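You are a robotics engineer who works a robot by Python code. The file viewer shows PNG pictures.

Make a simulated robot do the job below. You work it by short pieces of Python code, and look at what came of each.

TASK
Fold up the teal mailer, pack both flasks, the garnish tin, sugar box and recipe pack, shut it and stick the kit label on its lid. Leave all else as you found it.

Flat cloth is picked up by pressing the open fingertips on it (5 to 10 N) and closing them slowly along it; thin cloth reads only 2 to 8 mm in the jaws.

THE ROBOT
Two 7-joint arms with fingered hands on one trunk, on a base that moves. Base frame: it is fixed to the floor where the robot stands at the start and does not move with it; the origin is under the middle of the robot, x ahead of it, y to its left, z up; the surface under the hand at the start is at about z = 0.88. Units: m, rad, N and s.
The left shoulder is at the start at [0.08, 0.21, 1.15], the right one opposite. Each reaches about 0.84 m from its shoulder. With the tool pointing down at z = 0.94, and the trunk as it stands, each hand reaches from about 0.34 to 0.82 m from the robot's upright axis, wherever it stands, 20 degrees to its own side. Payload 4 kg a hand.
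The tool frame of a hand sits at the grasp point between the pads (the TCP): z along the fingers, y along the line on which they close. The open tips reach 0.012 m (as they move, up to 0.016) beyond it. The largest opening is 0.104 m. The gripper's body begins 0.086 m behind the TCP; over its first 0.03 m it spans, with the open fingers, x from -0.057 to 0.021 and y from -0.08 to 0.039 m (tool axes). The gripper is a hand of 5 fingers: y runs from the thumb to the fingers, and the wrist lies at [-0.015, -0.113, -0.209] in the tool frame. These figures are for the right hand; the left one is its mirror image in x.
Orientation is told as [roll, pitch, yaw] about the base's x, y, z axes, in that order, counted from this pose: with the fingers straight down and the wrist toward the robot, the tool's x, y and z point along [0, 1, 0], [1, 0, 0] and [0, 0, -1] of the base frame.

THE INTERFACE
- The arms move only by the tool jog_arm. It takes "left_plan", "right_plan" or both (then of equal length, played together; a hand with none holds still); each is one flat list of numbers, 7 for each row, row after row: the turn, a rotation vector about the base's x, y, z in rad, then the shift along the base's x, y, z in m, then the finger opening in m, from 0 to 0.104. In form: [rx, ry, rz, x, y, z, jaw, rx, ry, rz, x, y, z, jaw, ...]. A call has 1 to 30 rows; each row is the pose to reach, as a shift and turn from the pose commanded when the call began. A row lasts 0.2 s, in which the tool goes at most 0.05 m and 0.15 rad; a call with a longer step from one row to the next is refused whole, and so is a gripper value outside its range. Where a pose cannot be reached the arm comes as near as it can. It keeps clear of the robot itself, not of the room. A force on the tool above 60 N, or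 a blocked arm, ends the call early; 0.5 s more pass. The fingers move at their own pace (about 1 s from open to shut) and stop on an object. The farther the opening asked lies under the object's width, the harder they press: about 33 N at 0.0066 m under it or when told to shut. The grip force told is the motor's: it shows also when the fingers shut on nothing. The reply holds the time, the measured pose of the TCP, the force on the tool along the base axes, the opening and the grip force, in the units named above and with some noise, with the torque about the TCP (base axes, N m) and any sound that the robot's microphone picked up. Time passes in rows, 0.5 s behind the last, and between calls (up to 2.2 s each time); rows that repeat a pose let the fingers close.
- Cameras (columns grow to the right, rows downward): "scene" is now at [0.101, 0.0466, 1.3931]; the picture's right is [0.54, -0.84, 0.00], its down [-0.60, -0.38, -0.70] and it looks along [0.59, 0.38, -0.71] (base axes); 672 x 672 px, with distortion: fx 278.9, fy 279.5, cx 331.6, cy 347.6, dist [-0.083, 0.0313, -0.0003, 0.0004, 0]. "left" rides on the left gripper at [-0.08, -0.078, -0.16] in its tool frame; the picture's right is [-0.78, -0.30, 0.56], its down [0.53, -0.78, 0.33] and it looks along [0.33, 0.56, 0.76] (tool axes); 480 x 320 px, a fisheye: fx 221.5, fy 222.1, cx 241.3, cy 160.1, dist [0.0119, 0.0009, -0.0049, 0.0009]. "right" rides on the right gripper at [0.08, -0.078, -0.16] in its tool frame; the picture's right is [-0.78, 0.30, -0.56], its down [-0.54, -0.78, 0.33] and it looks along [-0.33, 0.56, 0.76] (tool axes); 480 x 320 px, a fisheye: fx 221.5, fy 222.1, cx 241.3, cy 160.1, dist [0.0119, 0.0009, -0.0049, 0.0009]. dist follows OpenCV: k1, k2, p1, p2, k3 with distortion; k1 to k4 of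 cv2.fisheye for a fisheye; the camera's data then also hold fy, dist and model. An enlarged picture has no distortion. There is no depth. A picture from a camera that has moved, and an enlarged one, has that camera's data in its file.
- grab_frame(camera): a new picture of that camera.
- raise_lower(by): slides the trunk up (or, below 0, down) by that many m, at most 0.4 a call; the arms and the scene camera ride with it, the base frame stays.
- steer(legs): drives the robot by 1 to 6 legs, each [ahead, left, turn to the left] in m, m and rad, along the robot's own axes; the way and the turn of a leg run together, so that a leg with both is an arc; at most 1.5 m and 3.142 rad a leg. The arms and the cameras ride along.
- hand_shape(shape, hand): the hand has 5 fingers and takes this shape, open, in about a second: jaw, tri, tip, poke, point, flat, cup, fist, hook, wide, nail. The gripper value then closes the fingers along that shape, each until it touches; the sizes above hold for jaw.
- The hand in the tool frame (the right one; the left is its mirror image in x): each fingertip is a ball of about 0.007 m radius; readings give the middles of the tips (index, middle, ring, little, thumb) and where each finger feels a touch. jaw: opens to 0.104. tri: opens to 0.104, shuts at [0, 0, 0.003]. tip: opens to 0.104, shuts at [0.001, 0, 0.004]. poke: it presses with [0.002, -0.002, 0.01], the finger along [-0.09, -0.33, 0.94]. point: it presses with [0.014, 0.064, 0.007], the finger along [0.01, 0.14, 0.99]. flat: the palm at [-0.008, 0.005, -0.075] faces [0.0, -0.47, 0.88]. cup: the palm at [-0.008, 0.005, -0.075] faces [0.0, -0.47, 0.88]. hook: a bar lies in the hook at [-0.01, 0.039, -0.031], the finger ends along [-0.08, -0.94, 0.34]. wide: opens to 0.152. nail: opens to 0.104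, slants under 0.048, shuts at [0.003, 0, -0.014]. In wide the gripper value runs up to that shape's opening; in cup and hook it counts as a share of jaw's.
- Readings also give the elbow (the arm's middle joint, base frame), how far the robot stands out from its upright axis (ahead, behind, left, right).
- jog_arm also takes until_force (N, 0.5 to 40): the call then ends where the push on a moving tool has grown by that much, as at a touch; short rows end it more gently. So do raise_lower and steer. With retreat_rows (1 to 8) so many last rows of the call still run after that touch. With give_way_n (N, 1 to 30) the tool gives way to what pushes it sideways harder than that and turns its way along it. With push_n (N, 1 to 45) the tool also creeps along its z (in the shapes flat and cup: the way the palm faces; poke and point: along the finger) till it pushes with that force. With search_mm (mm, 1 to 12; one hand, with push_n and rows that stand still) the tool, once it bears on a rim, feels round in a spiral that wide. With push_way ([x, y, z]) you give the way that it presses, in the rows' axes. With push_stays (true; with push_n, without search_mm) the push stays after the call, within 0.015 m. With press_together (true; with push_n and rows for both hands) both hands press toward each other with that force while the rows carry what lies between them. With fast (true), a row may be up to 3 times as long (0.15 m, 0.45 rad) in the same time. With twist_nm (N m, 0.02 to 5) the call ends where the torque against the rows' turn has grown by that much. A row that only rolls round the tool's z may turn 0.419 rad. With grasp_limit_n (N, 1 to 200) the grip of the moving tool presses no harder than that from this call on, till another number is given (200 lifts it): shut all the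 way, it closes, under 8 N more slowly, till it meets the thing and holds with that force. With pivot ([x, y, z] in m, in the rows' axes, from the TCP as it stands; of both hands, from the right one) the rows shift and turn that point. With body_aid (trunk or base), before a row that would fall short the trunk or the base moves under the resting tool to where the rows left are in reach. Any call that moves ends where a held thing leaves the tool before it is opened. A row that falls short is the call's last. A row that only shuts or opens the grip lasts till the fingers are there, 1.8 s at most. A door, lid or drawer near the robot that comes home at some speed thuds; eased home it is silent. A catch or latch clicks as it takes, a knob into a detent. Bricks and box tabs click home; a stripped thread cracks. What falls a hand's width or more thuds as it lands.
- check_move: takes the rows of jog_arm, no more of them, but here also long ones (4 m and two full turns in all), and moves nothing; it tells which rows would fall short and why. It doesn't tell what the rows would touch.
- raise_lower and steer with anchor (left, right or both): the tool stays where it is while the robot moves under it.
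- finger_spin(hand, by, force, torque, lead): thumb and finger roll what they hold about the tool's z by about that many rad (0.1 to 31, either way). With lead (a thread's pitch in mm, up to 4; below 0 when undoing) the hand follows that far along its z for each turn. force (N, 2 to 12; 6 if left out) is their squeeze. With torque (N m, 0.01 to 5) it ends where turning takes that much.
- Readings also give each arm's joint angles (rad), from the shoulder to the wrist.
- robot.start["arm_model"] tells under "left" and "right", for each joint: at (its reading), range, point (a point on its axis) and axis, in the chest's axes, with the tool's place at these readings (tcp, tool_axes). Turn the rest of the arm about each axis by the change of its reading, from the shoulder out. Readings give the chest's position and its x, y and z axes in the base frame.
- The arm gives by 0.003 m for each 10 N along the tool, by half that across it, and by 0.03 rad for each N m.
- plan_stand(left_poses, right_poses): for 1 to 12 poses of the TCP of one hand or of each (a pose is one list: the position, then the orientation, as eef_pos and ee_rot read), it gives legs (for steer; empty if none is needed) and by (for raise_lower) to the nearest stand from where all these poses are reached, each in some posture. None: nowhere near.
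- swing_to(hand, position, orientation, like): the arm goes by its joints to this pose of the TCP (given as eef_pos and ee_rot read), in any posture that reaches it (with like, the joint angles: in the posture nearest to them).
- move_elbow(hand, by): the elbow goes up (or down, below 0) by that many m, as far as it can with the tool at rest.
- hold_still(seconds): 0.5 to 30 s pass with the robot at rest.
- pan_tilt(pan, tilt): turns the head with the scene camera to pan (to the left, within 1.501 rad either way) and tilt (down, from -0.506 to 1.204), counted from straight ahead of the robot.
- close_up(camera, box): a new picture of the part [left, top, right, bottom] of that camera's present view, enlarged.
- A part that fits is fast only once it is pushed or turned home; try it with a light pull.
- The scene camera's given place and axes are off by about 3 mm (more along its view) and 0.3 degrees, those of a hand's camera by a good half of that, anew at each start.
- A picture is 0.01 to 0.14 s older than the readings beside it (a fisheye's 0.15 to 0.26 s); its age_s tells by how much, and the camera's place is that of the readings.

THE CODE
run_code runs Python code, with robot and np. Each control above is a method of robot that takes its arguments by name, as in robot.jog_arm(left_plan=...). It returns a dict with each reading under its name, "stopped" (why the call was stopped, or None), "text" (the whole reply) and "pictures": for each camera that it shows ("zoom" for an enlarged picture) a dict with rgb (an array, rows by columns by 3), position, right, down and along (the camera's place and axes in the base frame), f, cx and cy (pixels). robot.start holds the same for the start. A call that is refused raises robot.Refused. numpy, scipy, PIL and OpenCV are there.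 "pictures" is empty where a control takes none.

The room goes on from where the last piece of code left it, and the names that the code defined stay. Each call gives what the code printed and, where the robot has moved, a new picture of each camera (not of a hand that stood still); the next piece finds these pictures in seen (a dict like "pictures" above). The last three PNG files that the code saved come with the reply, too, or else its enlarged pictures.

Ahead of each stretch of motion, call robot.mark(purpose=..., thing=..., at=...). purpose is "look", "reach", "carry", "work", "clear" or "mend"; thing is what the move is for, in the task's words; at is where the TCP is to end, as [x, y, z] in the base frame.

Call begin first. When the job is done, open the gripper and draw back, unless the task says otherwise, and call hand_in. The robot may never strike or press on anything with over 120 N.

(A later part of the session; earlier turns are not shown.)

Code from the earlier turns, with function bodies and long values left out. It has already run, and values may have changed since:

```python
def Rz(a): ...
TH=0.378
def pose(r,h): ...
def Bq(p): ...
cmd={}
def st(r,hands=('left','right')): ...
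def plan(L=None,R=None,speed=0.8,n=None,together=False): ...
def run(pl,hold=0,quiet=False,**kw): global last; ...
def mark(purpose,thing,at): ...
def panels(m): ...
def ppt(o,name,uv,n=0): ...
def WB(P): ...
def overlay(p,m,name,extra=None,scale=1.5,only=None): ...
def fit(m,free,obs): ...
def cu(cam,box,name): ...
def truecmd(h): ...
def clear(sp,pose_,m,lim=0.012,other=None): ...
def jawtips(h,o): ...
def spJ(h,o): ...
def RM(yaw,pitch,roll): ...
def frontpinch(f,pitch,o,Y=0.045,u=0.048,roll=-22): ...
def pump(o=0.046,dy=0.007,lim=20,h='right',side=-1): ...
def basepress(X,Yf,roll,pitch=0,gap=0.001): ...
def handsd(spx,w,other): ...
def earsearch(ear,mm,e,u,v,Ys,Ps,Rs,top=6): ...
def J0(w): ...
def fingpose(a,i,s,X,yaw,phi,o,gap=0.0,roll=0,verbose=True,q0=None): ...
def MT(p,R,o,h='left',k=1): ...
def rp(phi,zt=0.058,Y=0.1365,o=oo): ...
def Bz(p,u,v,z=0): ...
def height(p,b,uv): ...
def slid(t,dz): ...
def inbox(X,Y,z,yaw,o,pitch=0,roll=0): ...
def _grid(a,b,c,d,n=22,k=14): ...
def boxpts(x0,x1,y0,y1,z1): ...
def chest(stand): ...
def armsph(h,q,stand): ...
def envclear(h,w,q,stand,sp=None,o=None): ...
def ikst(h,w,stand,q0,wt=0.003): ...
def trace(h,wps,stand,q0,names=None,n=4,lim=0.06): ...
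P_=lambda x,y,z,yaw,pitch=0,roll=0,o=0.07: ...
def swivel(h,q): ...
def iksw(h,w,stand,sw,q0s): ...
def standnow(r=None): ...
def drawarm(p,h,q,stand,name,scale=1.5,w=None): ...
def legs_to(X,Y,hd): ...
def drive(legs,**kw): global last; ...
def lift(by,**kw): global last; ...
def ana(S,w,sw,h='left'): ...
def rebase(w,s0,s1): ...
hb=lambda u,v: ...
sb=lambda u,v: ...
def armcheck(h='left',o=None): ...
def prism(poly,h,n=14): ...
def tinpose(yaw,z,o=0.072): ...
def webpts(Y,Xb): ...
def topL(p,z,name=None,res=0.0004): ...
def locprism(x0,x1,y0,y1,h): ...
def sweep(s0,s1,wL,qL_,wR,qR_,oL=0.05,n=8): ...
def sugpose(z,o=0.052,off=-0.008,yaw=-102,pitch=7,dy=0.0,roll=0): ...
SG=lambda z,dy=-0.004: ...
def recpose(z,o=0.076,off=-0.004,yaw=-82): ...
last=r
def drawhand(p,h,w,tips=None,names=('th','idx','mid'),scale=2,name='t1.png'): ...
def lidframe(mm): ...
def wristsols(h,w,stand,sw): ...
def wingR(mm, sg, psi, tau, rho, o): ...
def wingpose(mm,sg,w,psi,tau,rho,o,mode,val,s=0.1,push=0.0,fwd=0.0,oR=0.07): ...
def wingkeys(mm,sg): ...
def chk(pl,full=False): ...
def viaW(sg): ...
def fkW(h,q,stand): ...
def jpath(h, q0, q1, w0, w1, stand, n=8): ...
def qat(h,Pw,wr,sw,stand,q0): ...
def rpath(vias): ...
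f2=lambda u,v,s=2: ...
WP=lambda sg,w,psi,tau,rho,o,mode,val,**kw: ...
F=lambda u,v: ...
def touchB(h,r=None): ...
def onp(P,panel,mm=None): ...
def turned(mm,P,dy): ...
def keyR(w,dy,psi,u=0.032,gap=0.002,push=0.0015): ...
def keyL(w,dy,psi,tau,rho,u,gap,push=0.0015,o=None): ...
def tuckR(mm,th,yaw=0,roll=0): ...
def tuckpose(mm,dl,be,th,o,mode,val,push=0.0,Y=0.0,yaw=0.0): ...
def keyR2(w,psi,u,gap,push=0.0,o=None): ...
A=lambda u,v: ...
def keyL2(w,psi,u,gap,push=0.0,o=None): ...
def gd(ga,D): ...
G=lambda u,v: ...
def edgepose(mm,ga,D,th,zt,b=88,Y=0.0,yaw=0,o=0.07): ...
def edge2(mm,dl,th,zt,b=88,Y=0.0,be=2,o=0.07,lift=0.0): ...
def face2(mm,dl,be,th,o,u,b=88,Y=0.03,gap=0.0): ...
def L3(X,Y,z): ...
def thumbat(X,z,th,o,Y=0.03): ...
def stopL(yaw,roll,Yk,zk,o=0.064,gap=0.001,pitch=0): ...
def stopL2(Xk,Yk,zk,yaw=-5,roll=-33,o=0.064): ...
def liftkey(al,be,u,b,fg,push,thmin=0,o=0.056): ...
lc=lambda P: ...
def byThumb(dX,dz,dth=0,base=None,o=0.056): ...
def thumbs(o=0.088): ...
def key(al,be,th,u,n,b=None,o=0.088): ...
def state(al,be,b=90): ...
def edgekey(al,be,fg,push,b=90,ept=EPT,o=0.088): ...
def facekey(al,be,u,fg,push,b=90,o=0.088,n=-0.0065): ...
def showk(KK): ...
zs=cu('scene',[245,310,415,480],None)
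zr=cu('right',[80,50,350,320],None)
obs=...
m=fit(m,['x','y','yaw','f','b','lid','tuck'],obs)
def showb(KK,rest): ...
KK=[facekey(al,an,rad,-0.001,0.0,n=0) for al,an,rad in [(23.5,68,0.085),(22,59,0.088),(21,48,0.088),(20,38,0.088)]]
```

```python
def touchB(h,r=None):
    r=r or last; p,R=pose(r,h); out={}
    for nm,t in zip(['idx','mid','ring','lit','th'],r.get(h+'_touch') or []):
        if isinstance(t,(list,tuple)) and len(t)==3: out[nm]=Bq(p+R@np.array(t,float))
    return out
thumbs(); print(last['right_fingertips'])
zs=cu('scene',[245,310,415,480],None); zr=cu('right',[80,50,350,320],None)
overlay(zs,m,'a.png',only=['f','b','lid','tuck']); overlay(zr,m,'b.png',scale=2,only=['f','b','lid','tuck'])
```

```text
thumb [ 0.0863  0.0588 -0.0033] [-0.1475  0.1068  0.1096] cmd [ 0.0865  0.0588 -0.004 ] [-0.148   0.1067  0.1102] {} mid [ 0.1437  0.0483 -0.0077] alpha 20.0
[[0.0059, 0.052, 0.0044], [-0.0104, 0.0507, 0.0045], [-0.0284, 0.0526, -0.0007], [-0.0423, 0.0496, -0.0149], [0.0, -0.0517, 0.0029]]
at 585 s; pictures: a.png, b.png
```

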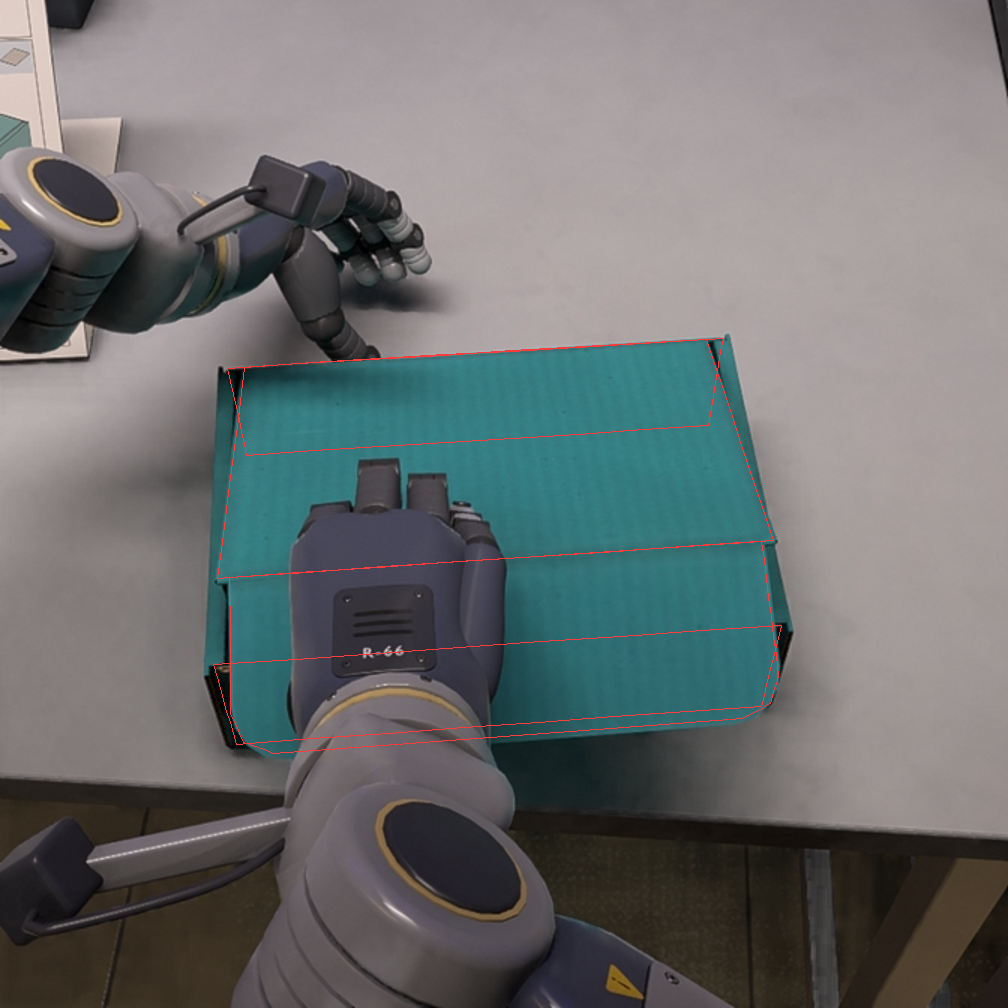

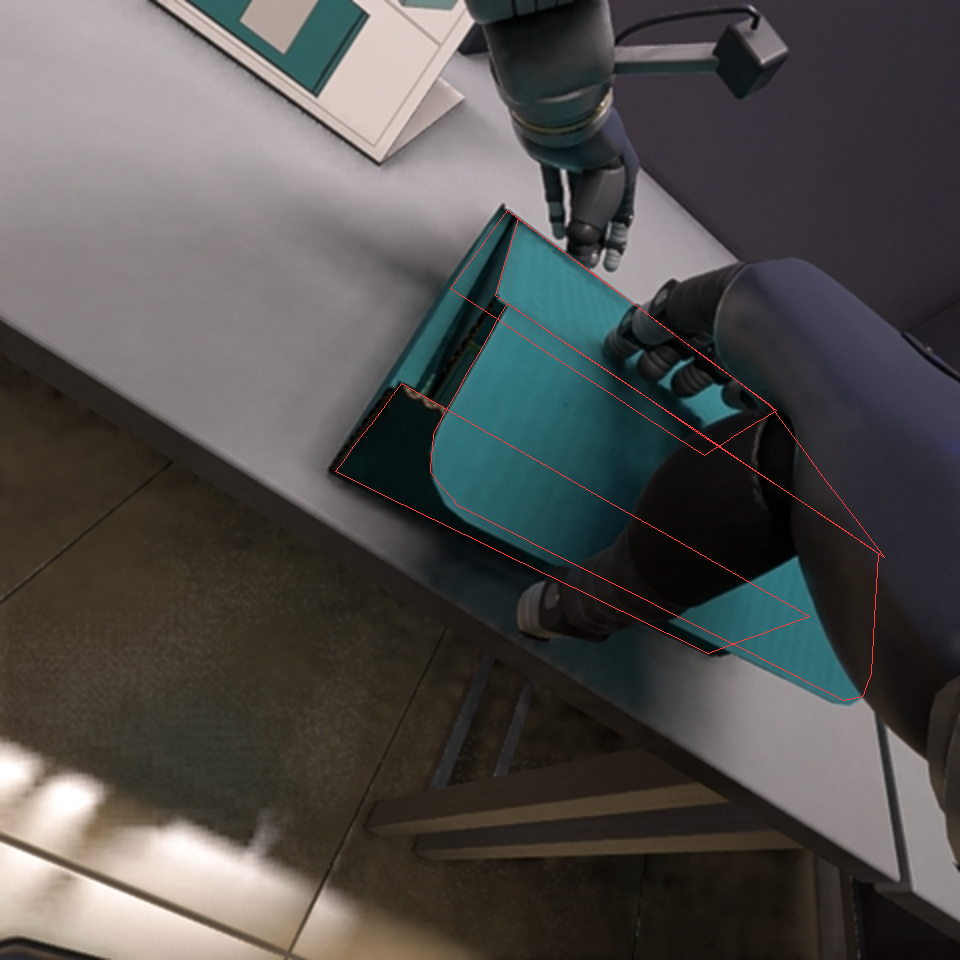

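```python
obs=[(zs,'lid',1,F(216,580)),(zs,'lid',2,F(777,541)),(zs,'f',1,F(784,626)),(zs,'f',2,F(212,667)),(zs,'b',1,F(225,370)),(zs,'b',2,F(725,338)),(zr,'f',3,G(333,472)),(zr,'f',2,G(400,385)),(zr,'tuck',0,G(508,305)),(zr,'lid',1,G(496,295)),(zr,'tuck',3,G(462,518)),(zs,'tuck',4,F(745,724))]
m=fit(m,['x','y','yaw','f','b','lid','tuck'],obs)
truecmd('right')
KB=[facekey(al,an,rad,0.0,0.0,n=0) for al,an,rad in [(20,28,0.084),(20,24,0.074),(20,25,0.062)]]
showb(KB,39)
KF=[facekey(al,be,u,fg,pu) for al,be,u,fg,pu in [(20,41,0.055,0.001,0),(19.5,55,0.054,0.002,0.001),(19.5,67,0.052,0.003,0.003),(21.5,77,0.051,0.003,0.005),(25.5,87,0.050,0.003,0.006),(28.5,97,0.049,0.003,0.006),(28.5,106,0.049,0.003,0.006)]]
showk(KF)
print(chk(plan(R=[k[0] for k in KB+KF])))
```

```text
{'x': 0.0075, 'y': 0.065, 'yaw': 6.6552, 'f': 91.3305, 'b': 91.3789, 'lid': 68.2222, 'tuck': 39.6334} res [ 1.3  1.2 -1.4  0.9 -1.1 -0.2  1.7  0.3  1.5  1.7 -1.2  2.   1.   0.7  0.6  0.7 -0.2  0.5 -0.   1.6 -1.7 -4.   0.2 -2.1]
right commanded [-0.1002  0.112   0.1264] was [-0.0993  0.1121  0.1277]
al 20 th 8.0 [-0.0981  0.1117  0.1337] ball [ 0.0825  0.0586 -0.016 ] s [np.float64(0.141), np.float64(0.14), np.float64(0.141)] lid:midT -3 tuck:thT 10
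al 20 th 2.2 [-0.0881  0.1128  0.1351] ball [ 0.0715  0.0586 -0.0192] s [np.float64(0.13), np.float64(0.13), np.float64(0.13)] lid:midT -3 tuck:thT 9
al 20 th 0.0 [-0.076   0.1143  0.1328] ball [ 0.0602  0.0586 -0.015 ] s [np.float64(0.117), np.float64(0.117), np.float64(0.117)] lid:midT -3 tuck:thT 5
al 20 be 41 th 3.5 [-0.0682  0.1152  0.1277] thumb [-0.1196  0.1092  0.1224] s 0.109 K [0.0307 0.0472] lid:midT -2 tuck:thT -3
al 20 be 55 th 10.2 [-0.0627  0.1158  0.12  ] thumb [-0.1132  0.1099  0.1087] s 0.103 K [0.0404 0.0372] lid:midT -1 tuck:thT -4
al 20 be 67 th 13.5 [-0.0537  0.1169  0.115 ] thumb [-0.1034  0.1111  0.1008] s 0.094 K [0.0472 0.028 ] lid:midT 0 tuck:thT -6
al 22 be 77 th 12.8 [-0.044   0.118   0.1151] thumb [-0.0939  0.1122  0.1016] s 0.085 K [0.056  0.0225] lid:midT 0 tuck:thT -7
al 26 be 87 th 9.2 [-0.0333  0.1192  0.1197] thumb [-0.0839  0.1133  0.1092] s 0.076 K [0.0691 0.0175] lid:midT 0 tuck:thT -7
al 28 be 97 th 6.0 [-0.0235  0.1204  0.1218] thumb [-0.0746  0.1144  0.1142] s 0.067 K [0.0789 0.0082] lid:midT 0 tuck:th -8
al 28 be 106 th 5.5 [-0.0164  0.1212  0.1181] thumb [-0.0676  0.1152  0.111 ] s 0.059 K [ 0.0792 -0.0043] lid:th -6 tuck:th -9
every row is in reach
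at 585 s; pictures: scene
```

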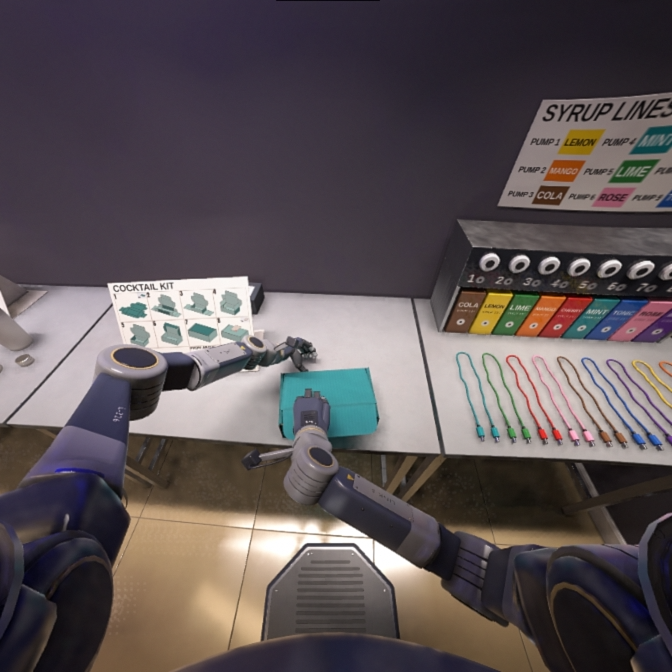

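```python
r=robot.hold_still(seconds=2); last=r; st(r)
print(spJ('right',0.088)[0][[i for i,n in enumerate(spJ('right',0.088)[2]) if n.startswith('th')]].round(4), spJ('right',0.088)[1][[i for i,n in enumerate(spJ('right',0.088)[2]) if n.startswith('th')]].round(4))
```

```text
left B [0.1397 0.123  0.0427] roll,-pitch,yaw [-32.9   0.1  -5.3] F [ 0.1  0.4 -0.1] T [-0.01 -0.03 -0.01] open 0.0651 grip 0.1 q [ 0.29  1.18 -2.13  0.62 -0.21  0.31  2.58]
right B [-0.0992  0.1121  0.1276] roll,-pitch,yaw [  0.2 -17.2   6.4] F [-0.5 -0.1  0.8] T [-0.01 -0.07 -0.01] open 0.089 grip 0.0 q [-0.02  0.17 -1.06  1.74 -0.65 -1.3   1.04]
  > left_mean force: [0.12, -0.25, -0.12]
  > right_mean force: [0.19, 0.05, 0.42]
[[ 0.     -0.032  -0.09  ]
 [ 0.     -0.035  -0.0762]
 [ 0.     -0.038  -0.0624]
 [ 0.     -0.042  -0.0439]
 [ 0.     -0.0437 -0.0362]
 [ 0.     -0.0453 -0.0286]
 [ 0.     -0.047  -0.0209]
 [ 0.     -0.0487 -0.0132]
 [ 0.     -0.0503 -0.0055]
 [ 0.     -0.052   0.0022]] [0.017  0.017  0.017  0.011  0.0103 0.0097 0.009  0.0083 0.0077 0.007 ]
at 587 s; pictures: scene
```

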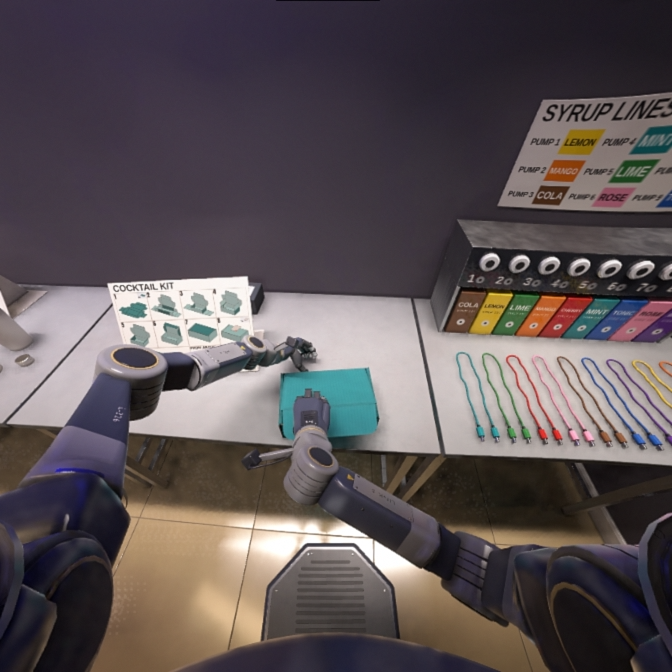

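```python
KB=[facekey(al,an,rad,0.0,0.0,n=0) for al,an,rad in [(20,28,0.084),(20,24,0.073),(20,26,0.060)]]
KF=[facekey(al,be,u,fg,pu) for al,be,u,fg,pu in [(20,41,0.052,0.0,0),(19.5,55,0.052,0.0,0.001),(20,69,0.051,0.002,0.003)]]
showk(KF)
mark('work','teal mailer: fold the tuck flap in',KF[-1][0][0])
r=run(plan(R=[k[0] for k in KB+KF],n=16),hold=2)
m=KF[-1][1]; thumbs()
zs=cu('scene',[245,310,415,480],None); zr=cu('right',[80,50,350,320],None)
overlay(zs,m,'a.png',only=['f','b','lid','tuck']); overlay(zr,m,'b.png',scale=2,only=['f','b','lid','tuck'])
```

```text
al 20 be 41 th 1.8 [-0.0653  0.1155  0.1272] thumb [-0.1168  0.1095  0.1235] s 0.105 K [0.0307 0.0472] lid:midT -3 tuck:thT -3
al 20 be 55 th 8.0 [-0.0607  0.116   0.1192] thumb [-0.1116  0.1101  0.1098] s 0.100 K [0.0404 0.0372] lid:midT -3 tuck:thT -4
al 20 be 69 th 12.2 [-0.0514  0.1171  0.115 ] thumb [-0.1014  0.1113  0.1018] s 0.091 K [0.0492 0.0273] lid:midT -1 tuck:thT -6
right B [-0.0504  0.1164  0.1132] roll,-pitch,yaw [ -0.1 -11.9   6.8] F [-1.9  0.7  0.2] T [0.   0.03 0.01] open 0.0869 grip 0.0 q [-0.07  0.35 -0.96  1.58 -0.42 -1.29  1.  ]
  > left_mean force: [0.44, 0.23, -0.22]
  > right_mean force: [-1.07, -0.3, 0.66]
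  > right_touch: [-, -, -, -, [-0.0002, -0.0478, 0.0079]]
  > right joints allow a turn about the tool's z of: [2.443, -4.014]
thumb [ 0.0498  0.0577 -0.0018] [-0.1     0.1105  0.0997] cmd [ 0.049   0.0586 -0.0042] [-0.1014  0.1113  0.1018] {'th': array([0.0497, 0.0575, 0.0045])} mid [ 0.0898  0.0474 -0.007 ] alpha 20.0
at 591 s; pictures: scene, right, a.png, b.png
```

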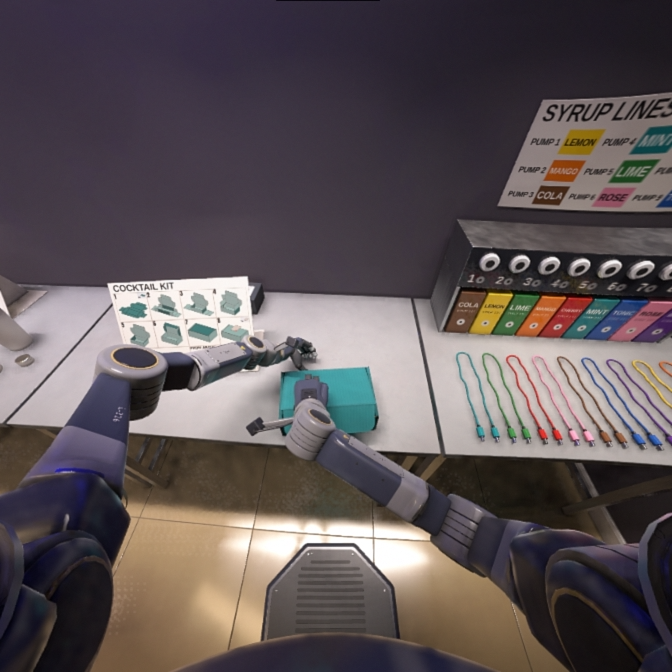

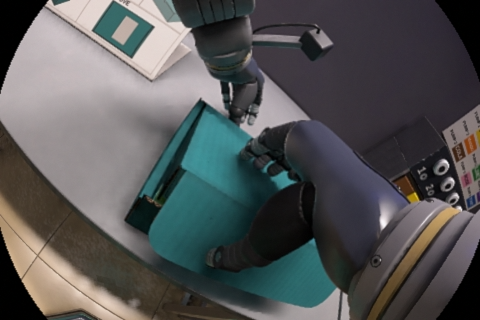

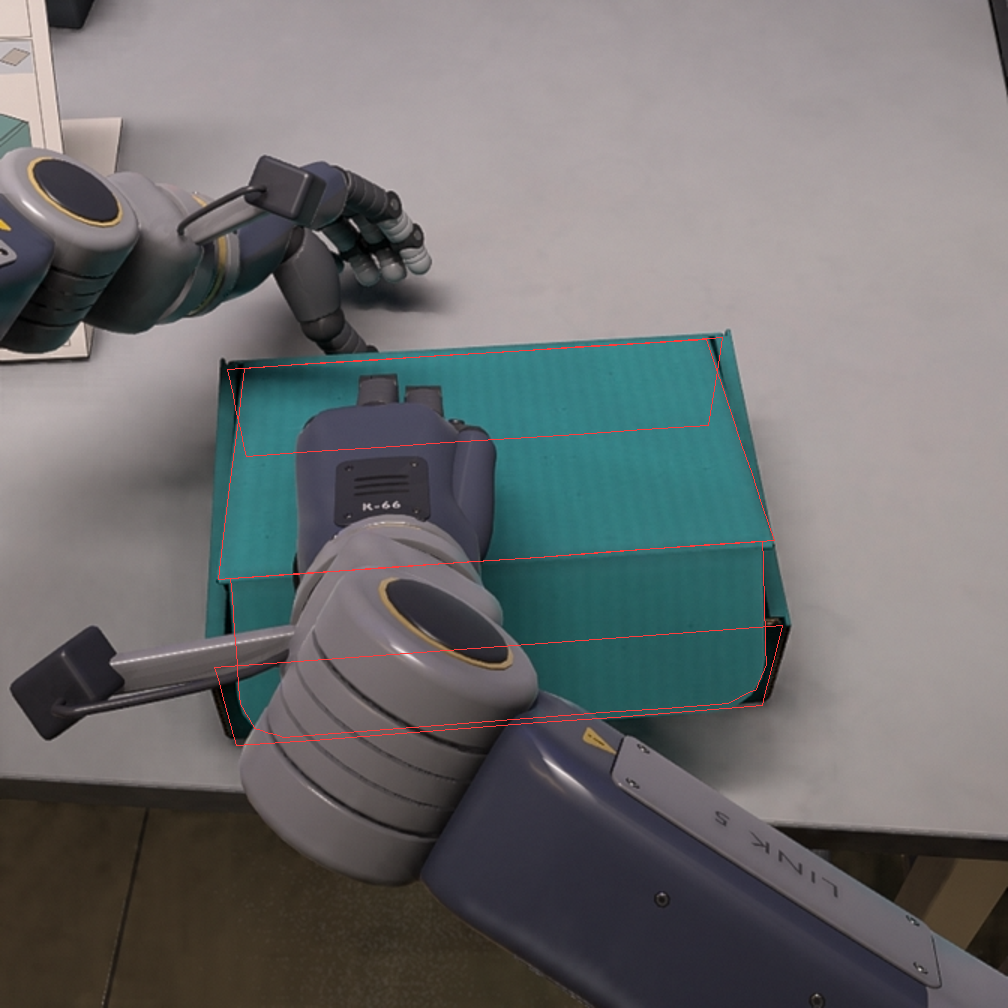

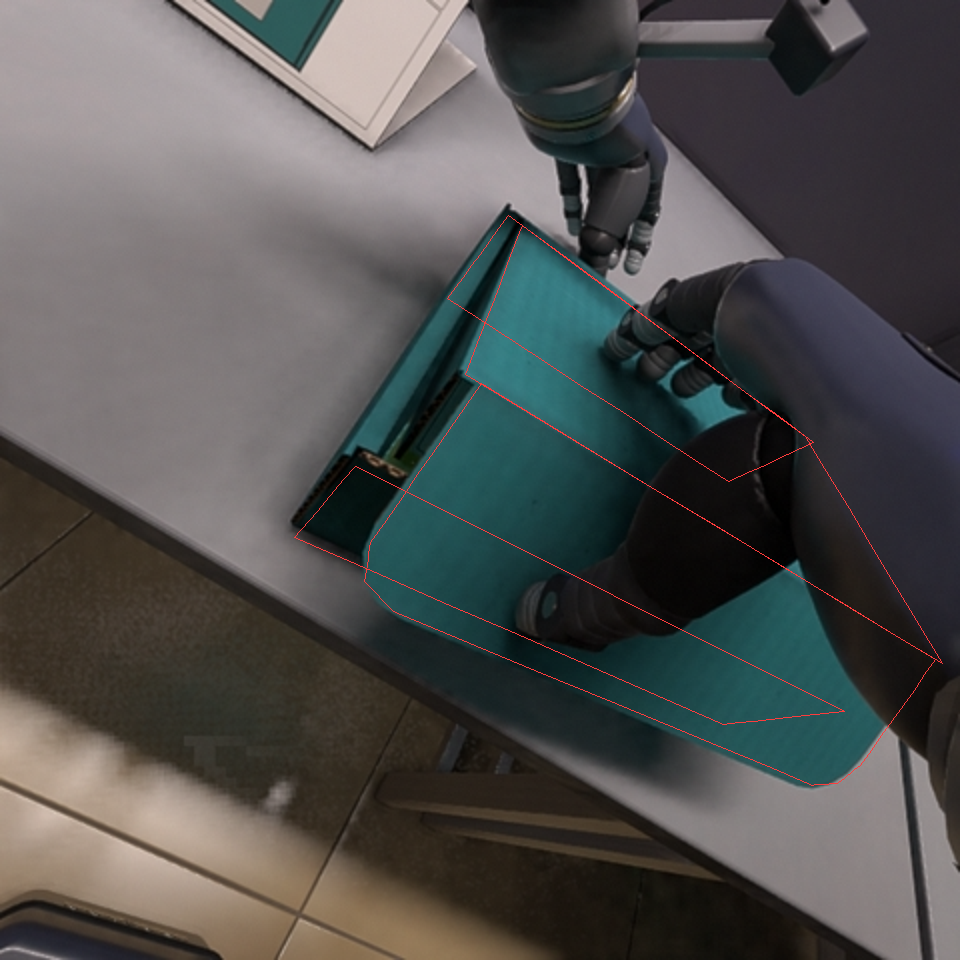

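```python
zs=cu('scene',[245,310,415,480],None); zr=cu('right',[80,50,350,320],None)
obs=[(zs,'lid',1,F(216,580)),(zs,'lid',2,F(775,544)),(zs,'f',1,F(782,622)),(zs,'b',1,F(226,361)),(zs,'b',2,F(726,333)),(zr,'f',3,G(297,525)),(zr,'f',2,G(358,451)),(zr,'tuck',0,G(476,381)),(zr,'lid',1,G(460,373)),(zr,'tuck',3,G(396,617)),(zr,'tuck',4,G(806,786)),(zs,'tuck',4,F(735,708))]
m=fit(m,['x','y','yaw','f','b','lid','tuck'],obs)
thumbs()
KF=[facekey(al,be,u,fg,pu) for al,be,u,fg,pu in [(21.5,77,0.049,0.003,0.003),(25.5,86,0.048,0.004,0.004),(28.5,96,0.047,0.007,0.004),(28.5,106,0.047,0.010,0.004)]]
showk(KF)
print(chk(plan(R=[k[0] for k in KF])))
```

```text
{'x': 0.0113, 'y': 0.0652, 'yaw': 6.3321, 'f': 90.9482, 'b': 90.3165, 'lid': 71.2788, 'tuck': 64.3467} res [ 2.6 -0.7 -1.9 -0.8 -0.7 -1.2  2.1  1.1 -1.8  0.5  2.   1.3  1.5  2.3  0.7  1.3  1.2  0.7 -3.2 -1.9  1.5  1.6 -5.  -0. ]
thumb [ 0.0484  0.0573 -0.0037] [-0.1     0.1105  0.0997] cmd [ 0.0478  0.0582 -0.0061] [-0.1014  0.1113  0.1018] {'th': array([0.0479, 0.0571, 0.0026])} mid [ 0.093   0.0476 -0.0084] alpha 18.4
al 22 be 77 th 12.0 [-0.0406  0.1184  0.1161] thumb [-0.0907  0.1128  0.1032] s 0.086 K [0.0563 0.0221] lid:midT 0 tuck:thT -6
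al 26 be 86 th 9.0 [-0.0308  0.1195  0.1217] thumb [-0.0815  0.1139  0.1114] s 0.078 K [0.069  0.0182] lid:midT 1 tuck:thT -7
al 28 be 96 th 8.0 [-0.0217  0.1205  0.1258] thumb [-0.0725  0.1149  0.1165] s 0.072 K [0.079 0.009] lid:midT 4 tuck:thT -7
al 28 be 106 th 9.8 [-0.0145  0.1213  0.1238] thumb [-0.0651  0.1157  0.1129] s 0.066 K [ 0.0793 -0.0048] lid:th -0 tuck:thT -7 HANDS:idx-cam 33
every row is in reach
at 591 s; pictures: scene, 859_zoom.png, 860_zoom.png
```

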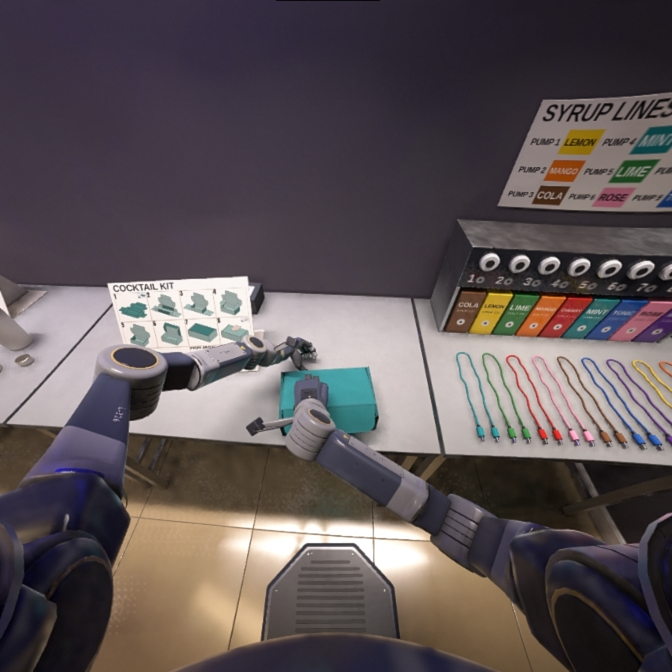

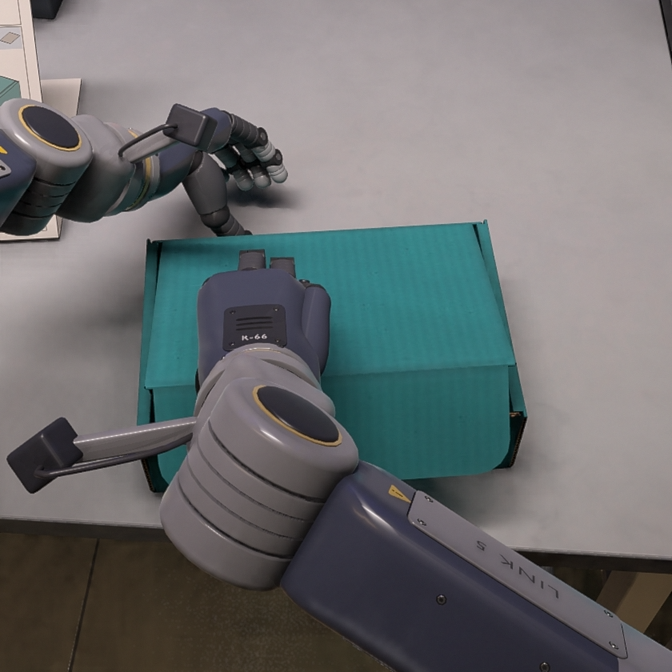

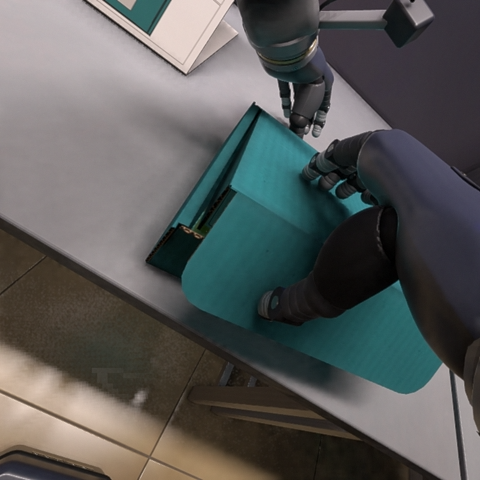

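```python
KF=[facekey(al,be,u,fg,pu) for al,be,u,fg,pu in [(21.5,77,0.047,0.003,0.003),(26,86,0.046,0.005,0.003),(30,96,0.045,0.009,0.003)]]
showk(KF)
mark('work','teal mailer: fold the tuck flap in',KF[-1][0][0])
r=run(plan(R=[k[0] for k in KF],n=12),hold=2)
m=KF[-1][1]; thumbs()
zs=cu('scene',[245,310,415,480],None); zr=cu('right',[80,50,350,320],None)
overlay(zs,m,'a.png',only=['f','b','lid','tuck']); overlay(zr,m,'b.png',scale=2,only=['f','b','lid','tuck'])
```

```text
al 22 be 77 th 10.8 [-0.0392  0.1186  0.1167] thumb [-0.0896  0.113   0.1049] s 0.084 K [0.0563 0.0221] lid:midT 0 tuck:thT -6
al 26 be 86 th 8.2 [-0.0304  0.1195  0.1243] thumb [-0.0813  0.1139  0.1147] s 0.079 K [0.0702 0.0189] lid:midT 2 tuck:thT -6
al 30 be 96 th 6.8 [-0.0207  0.1206  0.1308] thumb [-0.0718  0.1149  0.1225] s 0.074 K [0.0828 0.0107] lid:midT 6 tuck:thT -6 HANDS:mid-cam 32
right B [-0.0226  0.1203  0.1303] roll,-pitch,yaw [-0.  -6.6  6.4] F [-4.  -1.   0.6] T [-0.04  0.12  0.03] open 0.0875 grip 0.0 q [-0.12  0.52 -0.87  1.5  -0.22 -1.36  0.94]
  > left_mean force: [3.16, 0.97, -0.83]
  > left_touch: [-, -, -, -, [-0.002, -0.0542, -0.0174]]
  > right_mean force: [-3.01, -2.77, 1.46]
  > right_touch: [-, -, -, -, [-0.0004, -0.0469, 0.0064]]
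  > right joints allow a turn about the tool's z of: [2.094, -2.967]
thumb [ 0.0454  0.0584 -0.0047] [-0.0733  0.1146  0.1214] cmd [ 0.0438  0.0586 -0.0038] [-0.0718  0.1149  0.1225] {'th': array([0.046 , 0.058 , 0.0012])} mid [ 0.0748  0.0482 -0.0142] alpha 30.0
at 594 s; pictures: scene, right, a.png, b.png
```

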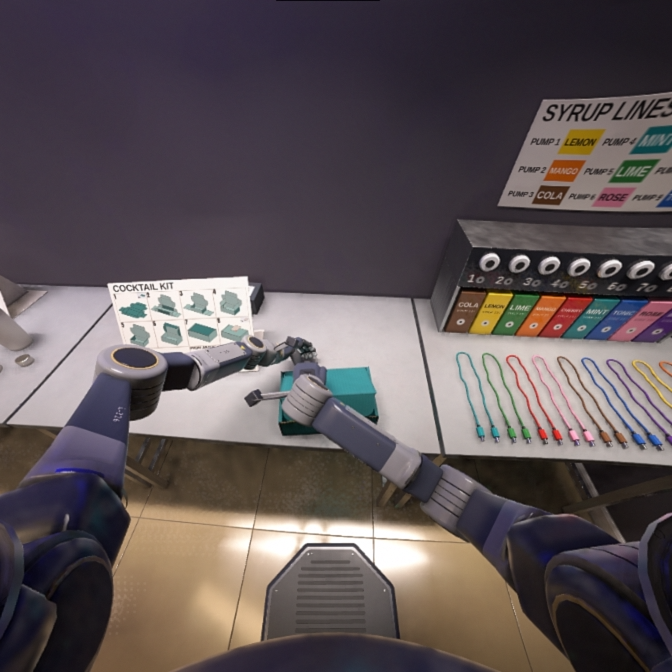

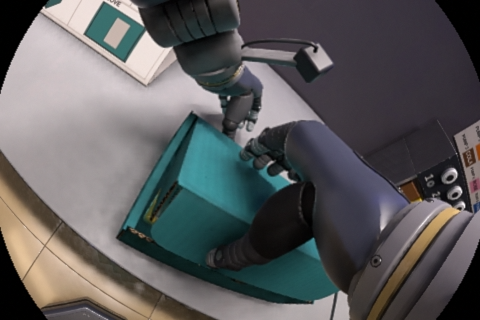

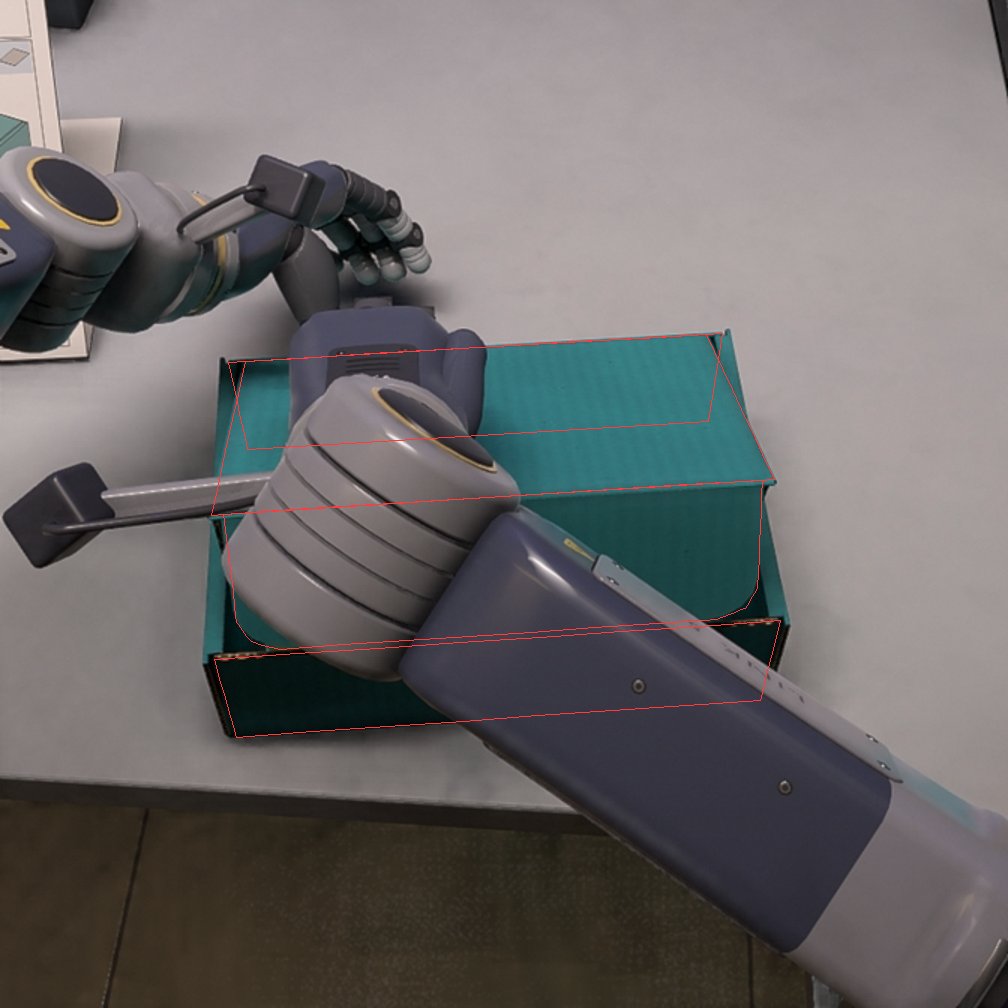

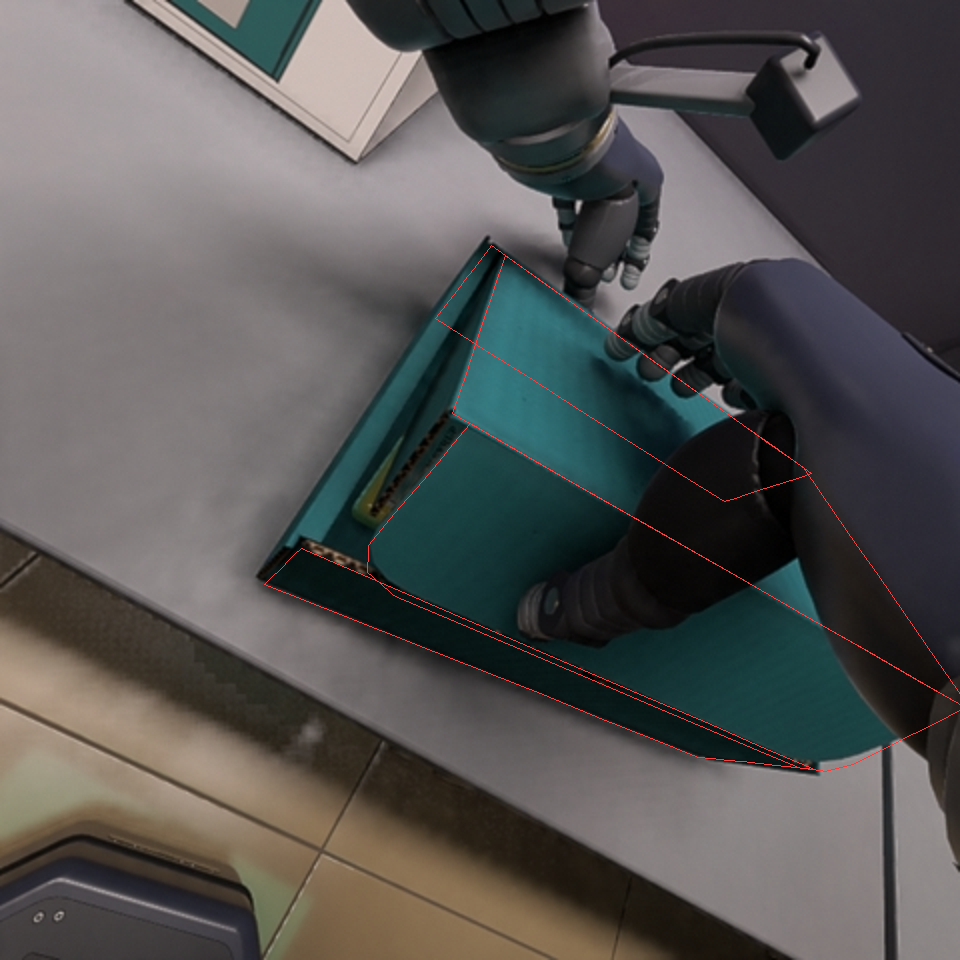

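```python
KF=[facekey(al,be,u,fg,pu) for al,be,u,fg,pu in [(29.5,101,0.0445,0.012,0.003),(27.5,106,0.044,0.015,0.003)]]
showk(KF)
mark('work','teal mailer: fold the tuck flap in',KF[-1][0][0])
r=run(plan(R=[k[0] for k in KF],n=6),hold=2)
m=KF[-1][1]; thumbs()
zs=cu('scene',[245,310,415,480],None); zr=cu('right',[80,50,350,320],None)
overlay(zs,m,'a.png',only=['f','b','lid','tuck']); overlay(zr,m,'b.png',scale=2,only=['f','b','lid','tuck'])
z2=cu('right',[100,170,240,310],'c.png')
```

```text
al 30 be 101 th 9.0 [-0.0178  0.1209  0.1299] thumb [-0.0685  0.1153  0.1197] s 0.072 K [0.0821 0.003 ] lid:th 5 tuck:thT -6 HANDS:mid-cam 31
al 28 be 106 th 12.5 [-0.016   0.1211  0.1265] thumb [-0.066   0.1156  0.1131] s 0.069 K [ 0.0766 -0.0054] lid:th 2 tuck:thT -6 HANDS:mid-cam 33
right B [-0.0169  0.1203  0.1279] roll,-pitch,yaw [ -0.3 -12.1   6.2] F [-4.7 -0.6  1.7] T [-0.02  0.13  0.  ] open 0.0881 grip 0.1 q [-0.09  0.48 -0.93  1.5  -0.33 -1.29  1.  ]
  > left_mean force: [2.78, 1.21, -0.85]
  > left_touch: [-, -, -, -, [-0.0023, -0.0537, -0.0171]]
  > right_mean force: [-3.82, -2.3, 1.11]
  > right_touch: [-, -, -, -, [-0.0004, -0.0459, 0.0055]]
  > right joints allow a turn about the tool's z of: [2.269, -3.665]
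thumb [ 0.0425  0.0579 -0.0043] [-0.0665  0.1149  0.1142] cmd [ 0.0434  0.0586 -0.0036] [-0.066   0.1156  0.1131] {'th': array([0.0425, 0.0575, 0.002 ])} mid [ 0.0706  0.0474 -0.0221] alpha 27.5
at 596 s; pictures: scene, right, a.png, b.png, c.png
```

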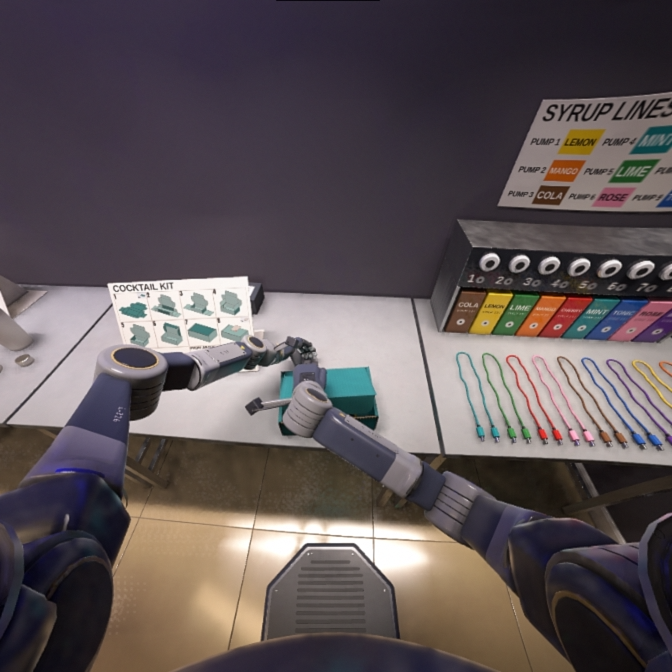

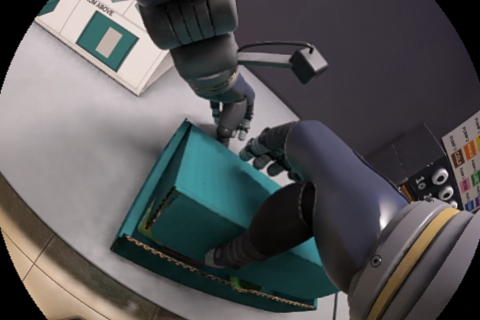

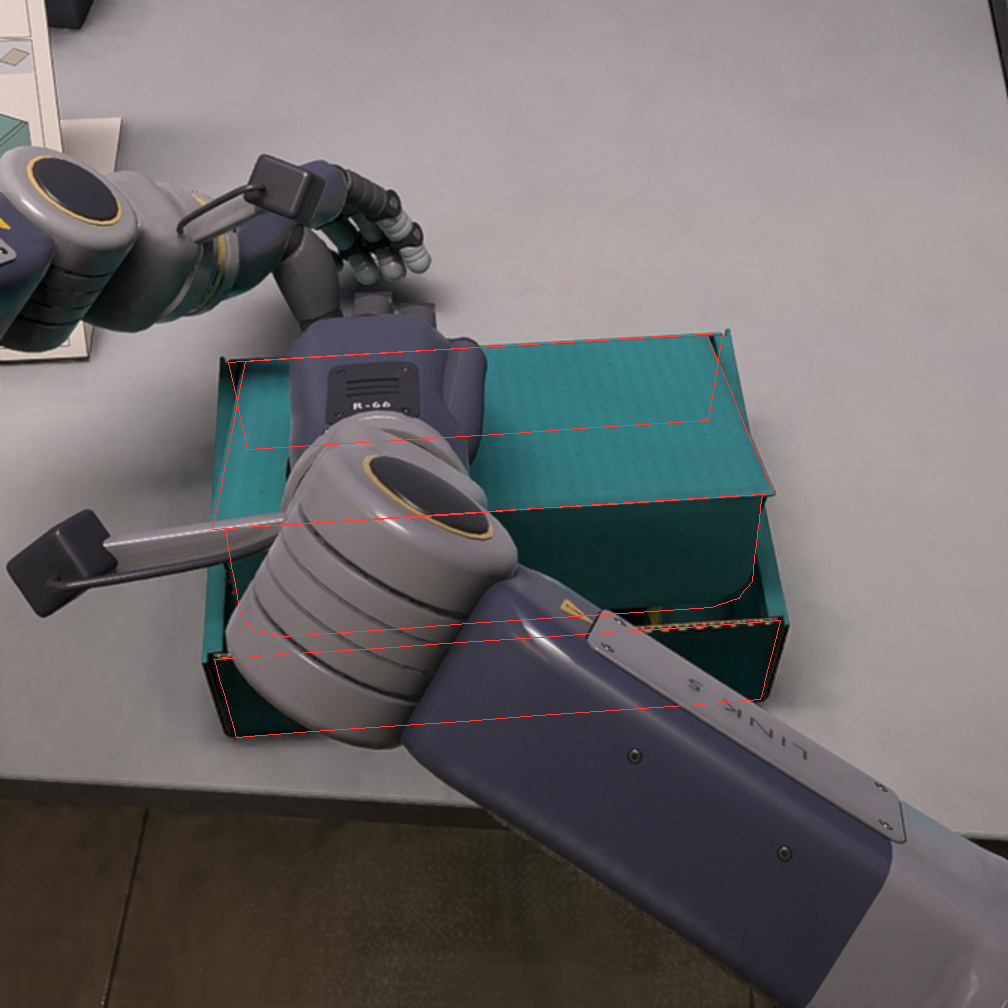

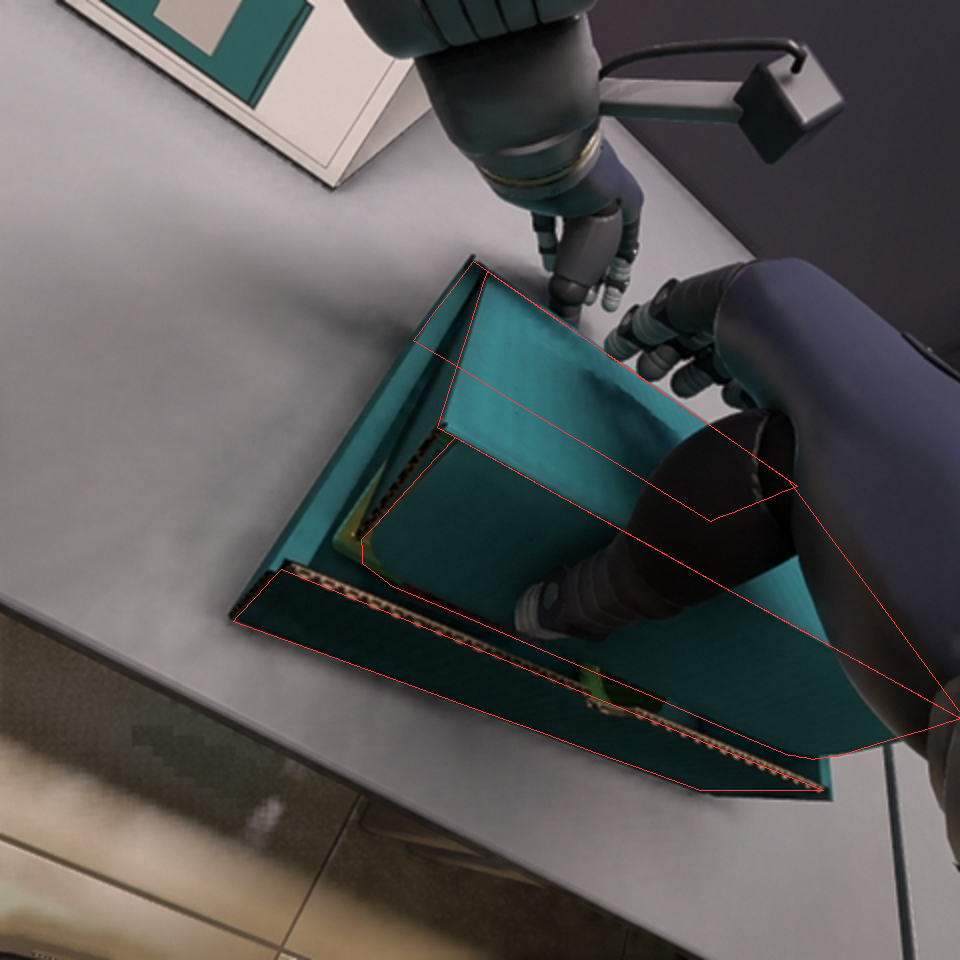

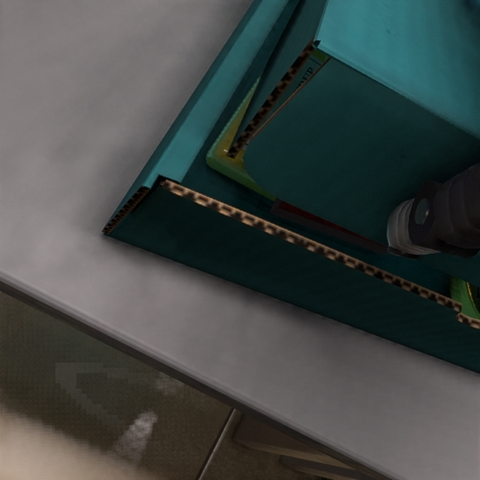

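```python
KF=[facekey(al,be,u,fg,pu) for al,be,u,fg,pu in [(24,105.5,0.043,0.014,0.003),(20.5,104,0.043,0.008,0.003)]]
showk(KF)
def lidkey(al,s,fg,th,Y=0.0475,be=101,o=0.088,b=90):
    mm=state(al,be,b); P=ppt(panels(mm),'lid',(s,Y),-0.0065-fg); R=tuckR(mm,th,0)
    return (WB(P-(Rz(-TH)@R)@jawtips('right',o)[1]),R,o),mm,th
KR=[lidkey(20.5,0.074,0.002,6),lidkey(20.5,0.09,0.001,5)]
showk(KR)
print(chk(plan(R=[k[0] for k in KF+KR])))
```

```text
al 24 be 106 th 14.8 [-0.0184  0.1209  0.12  ] thumb [-0.0678  0.1154  0.1047] s 0.069 K [ 0.067  -0.0065] lid:th 1 tuck:thT -6
al 20 be 104 th 14.5 [-0.0205  0.1206  0.1104] thumb [-0.07    0.1151  0.0953] s 0.066 K [ 0.0574 -0.0063] f:thT 8 lid:th -0 tuck:thT -6
al 20 be 101 th 6.0 [-0.0314  0.1193  0.1145] thumb [-0.0826  0.1136  0.1069] s 0.074 K [ 0.0577 -0.0032] lid:midT -2 tuck:th 5
al 20 be 101 th 5.0 [-0.0467  0.1176  0.1201] thumb [-0.098   0.1119  0.1134] s 0.090 K [ 0.0577 -0.0032] lid:midT -3
every row is in reach
at 596 s; pictures: scene
```

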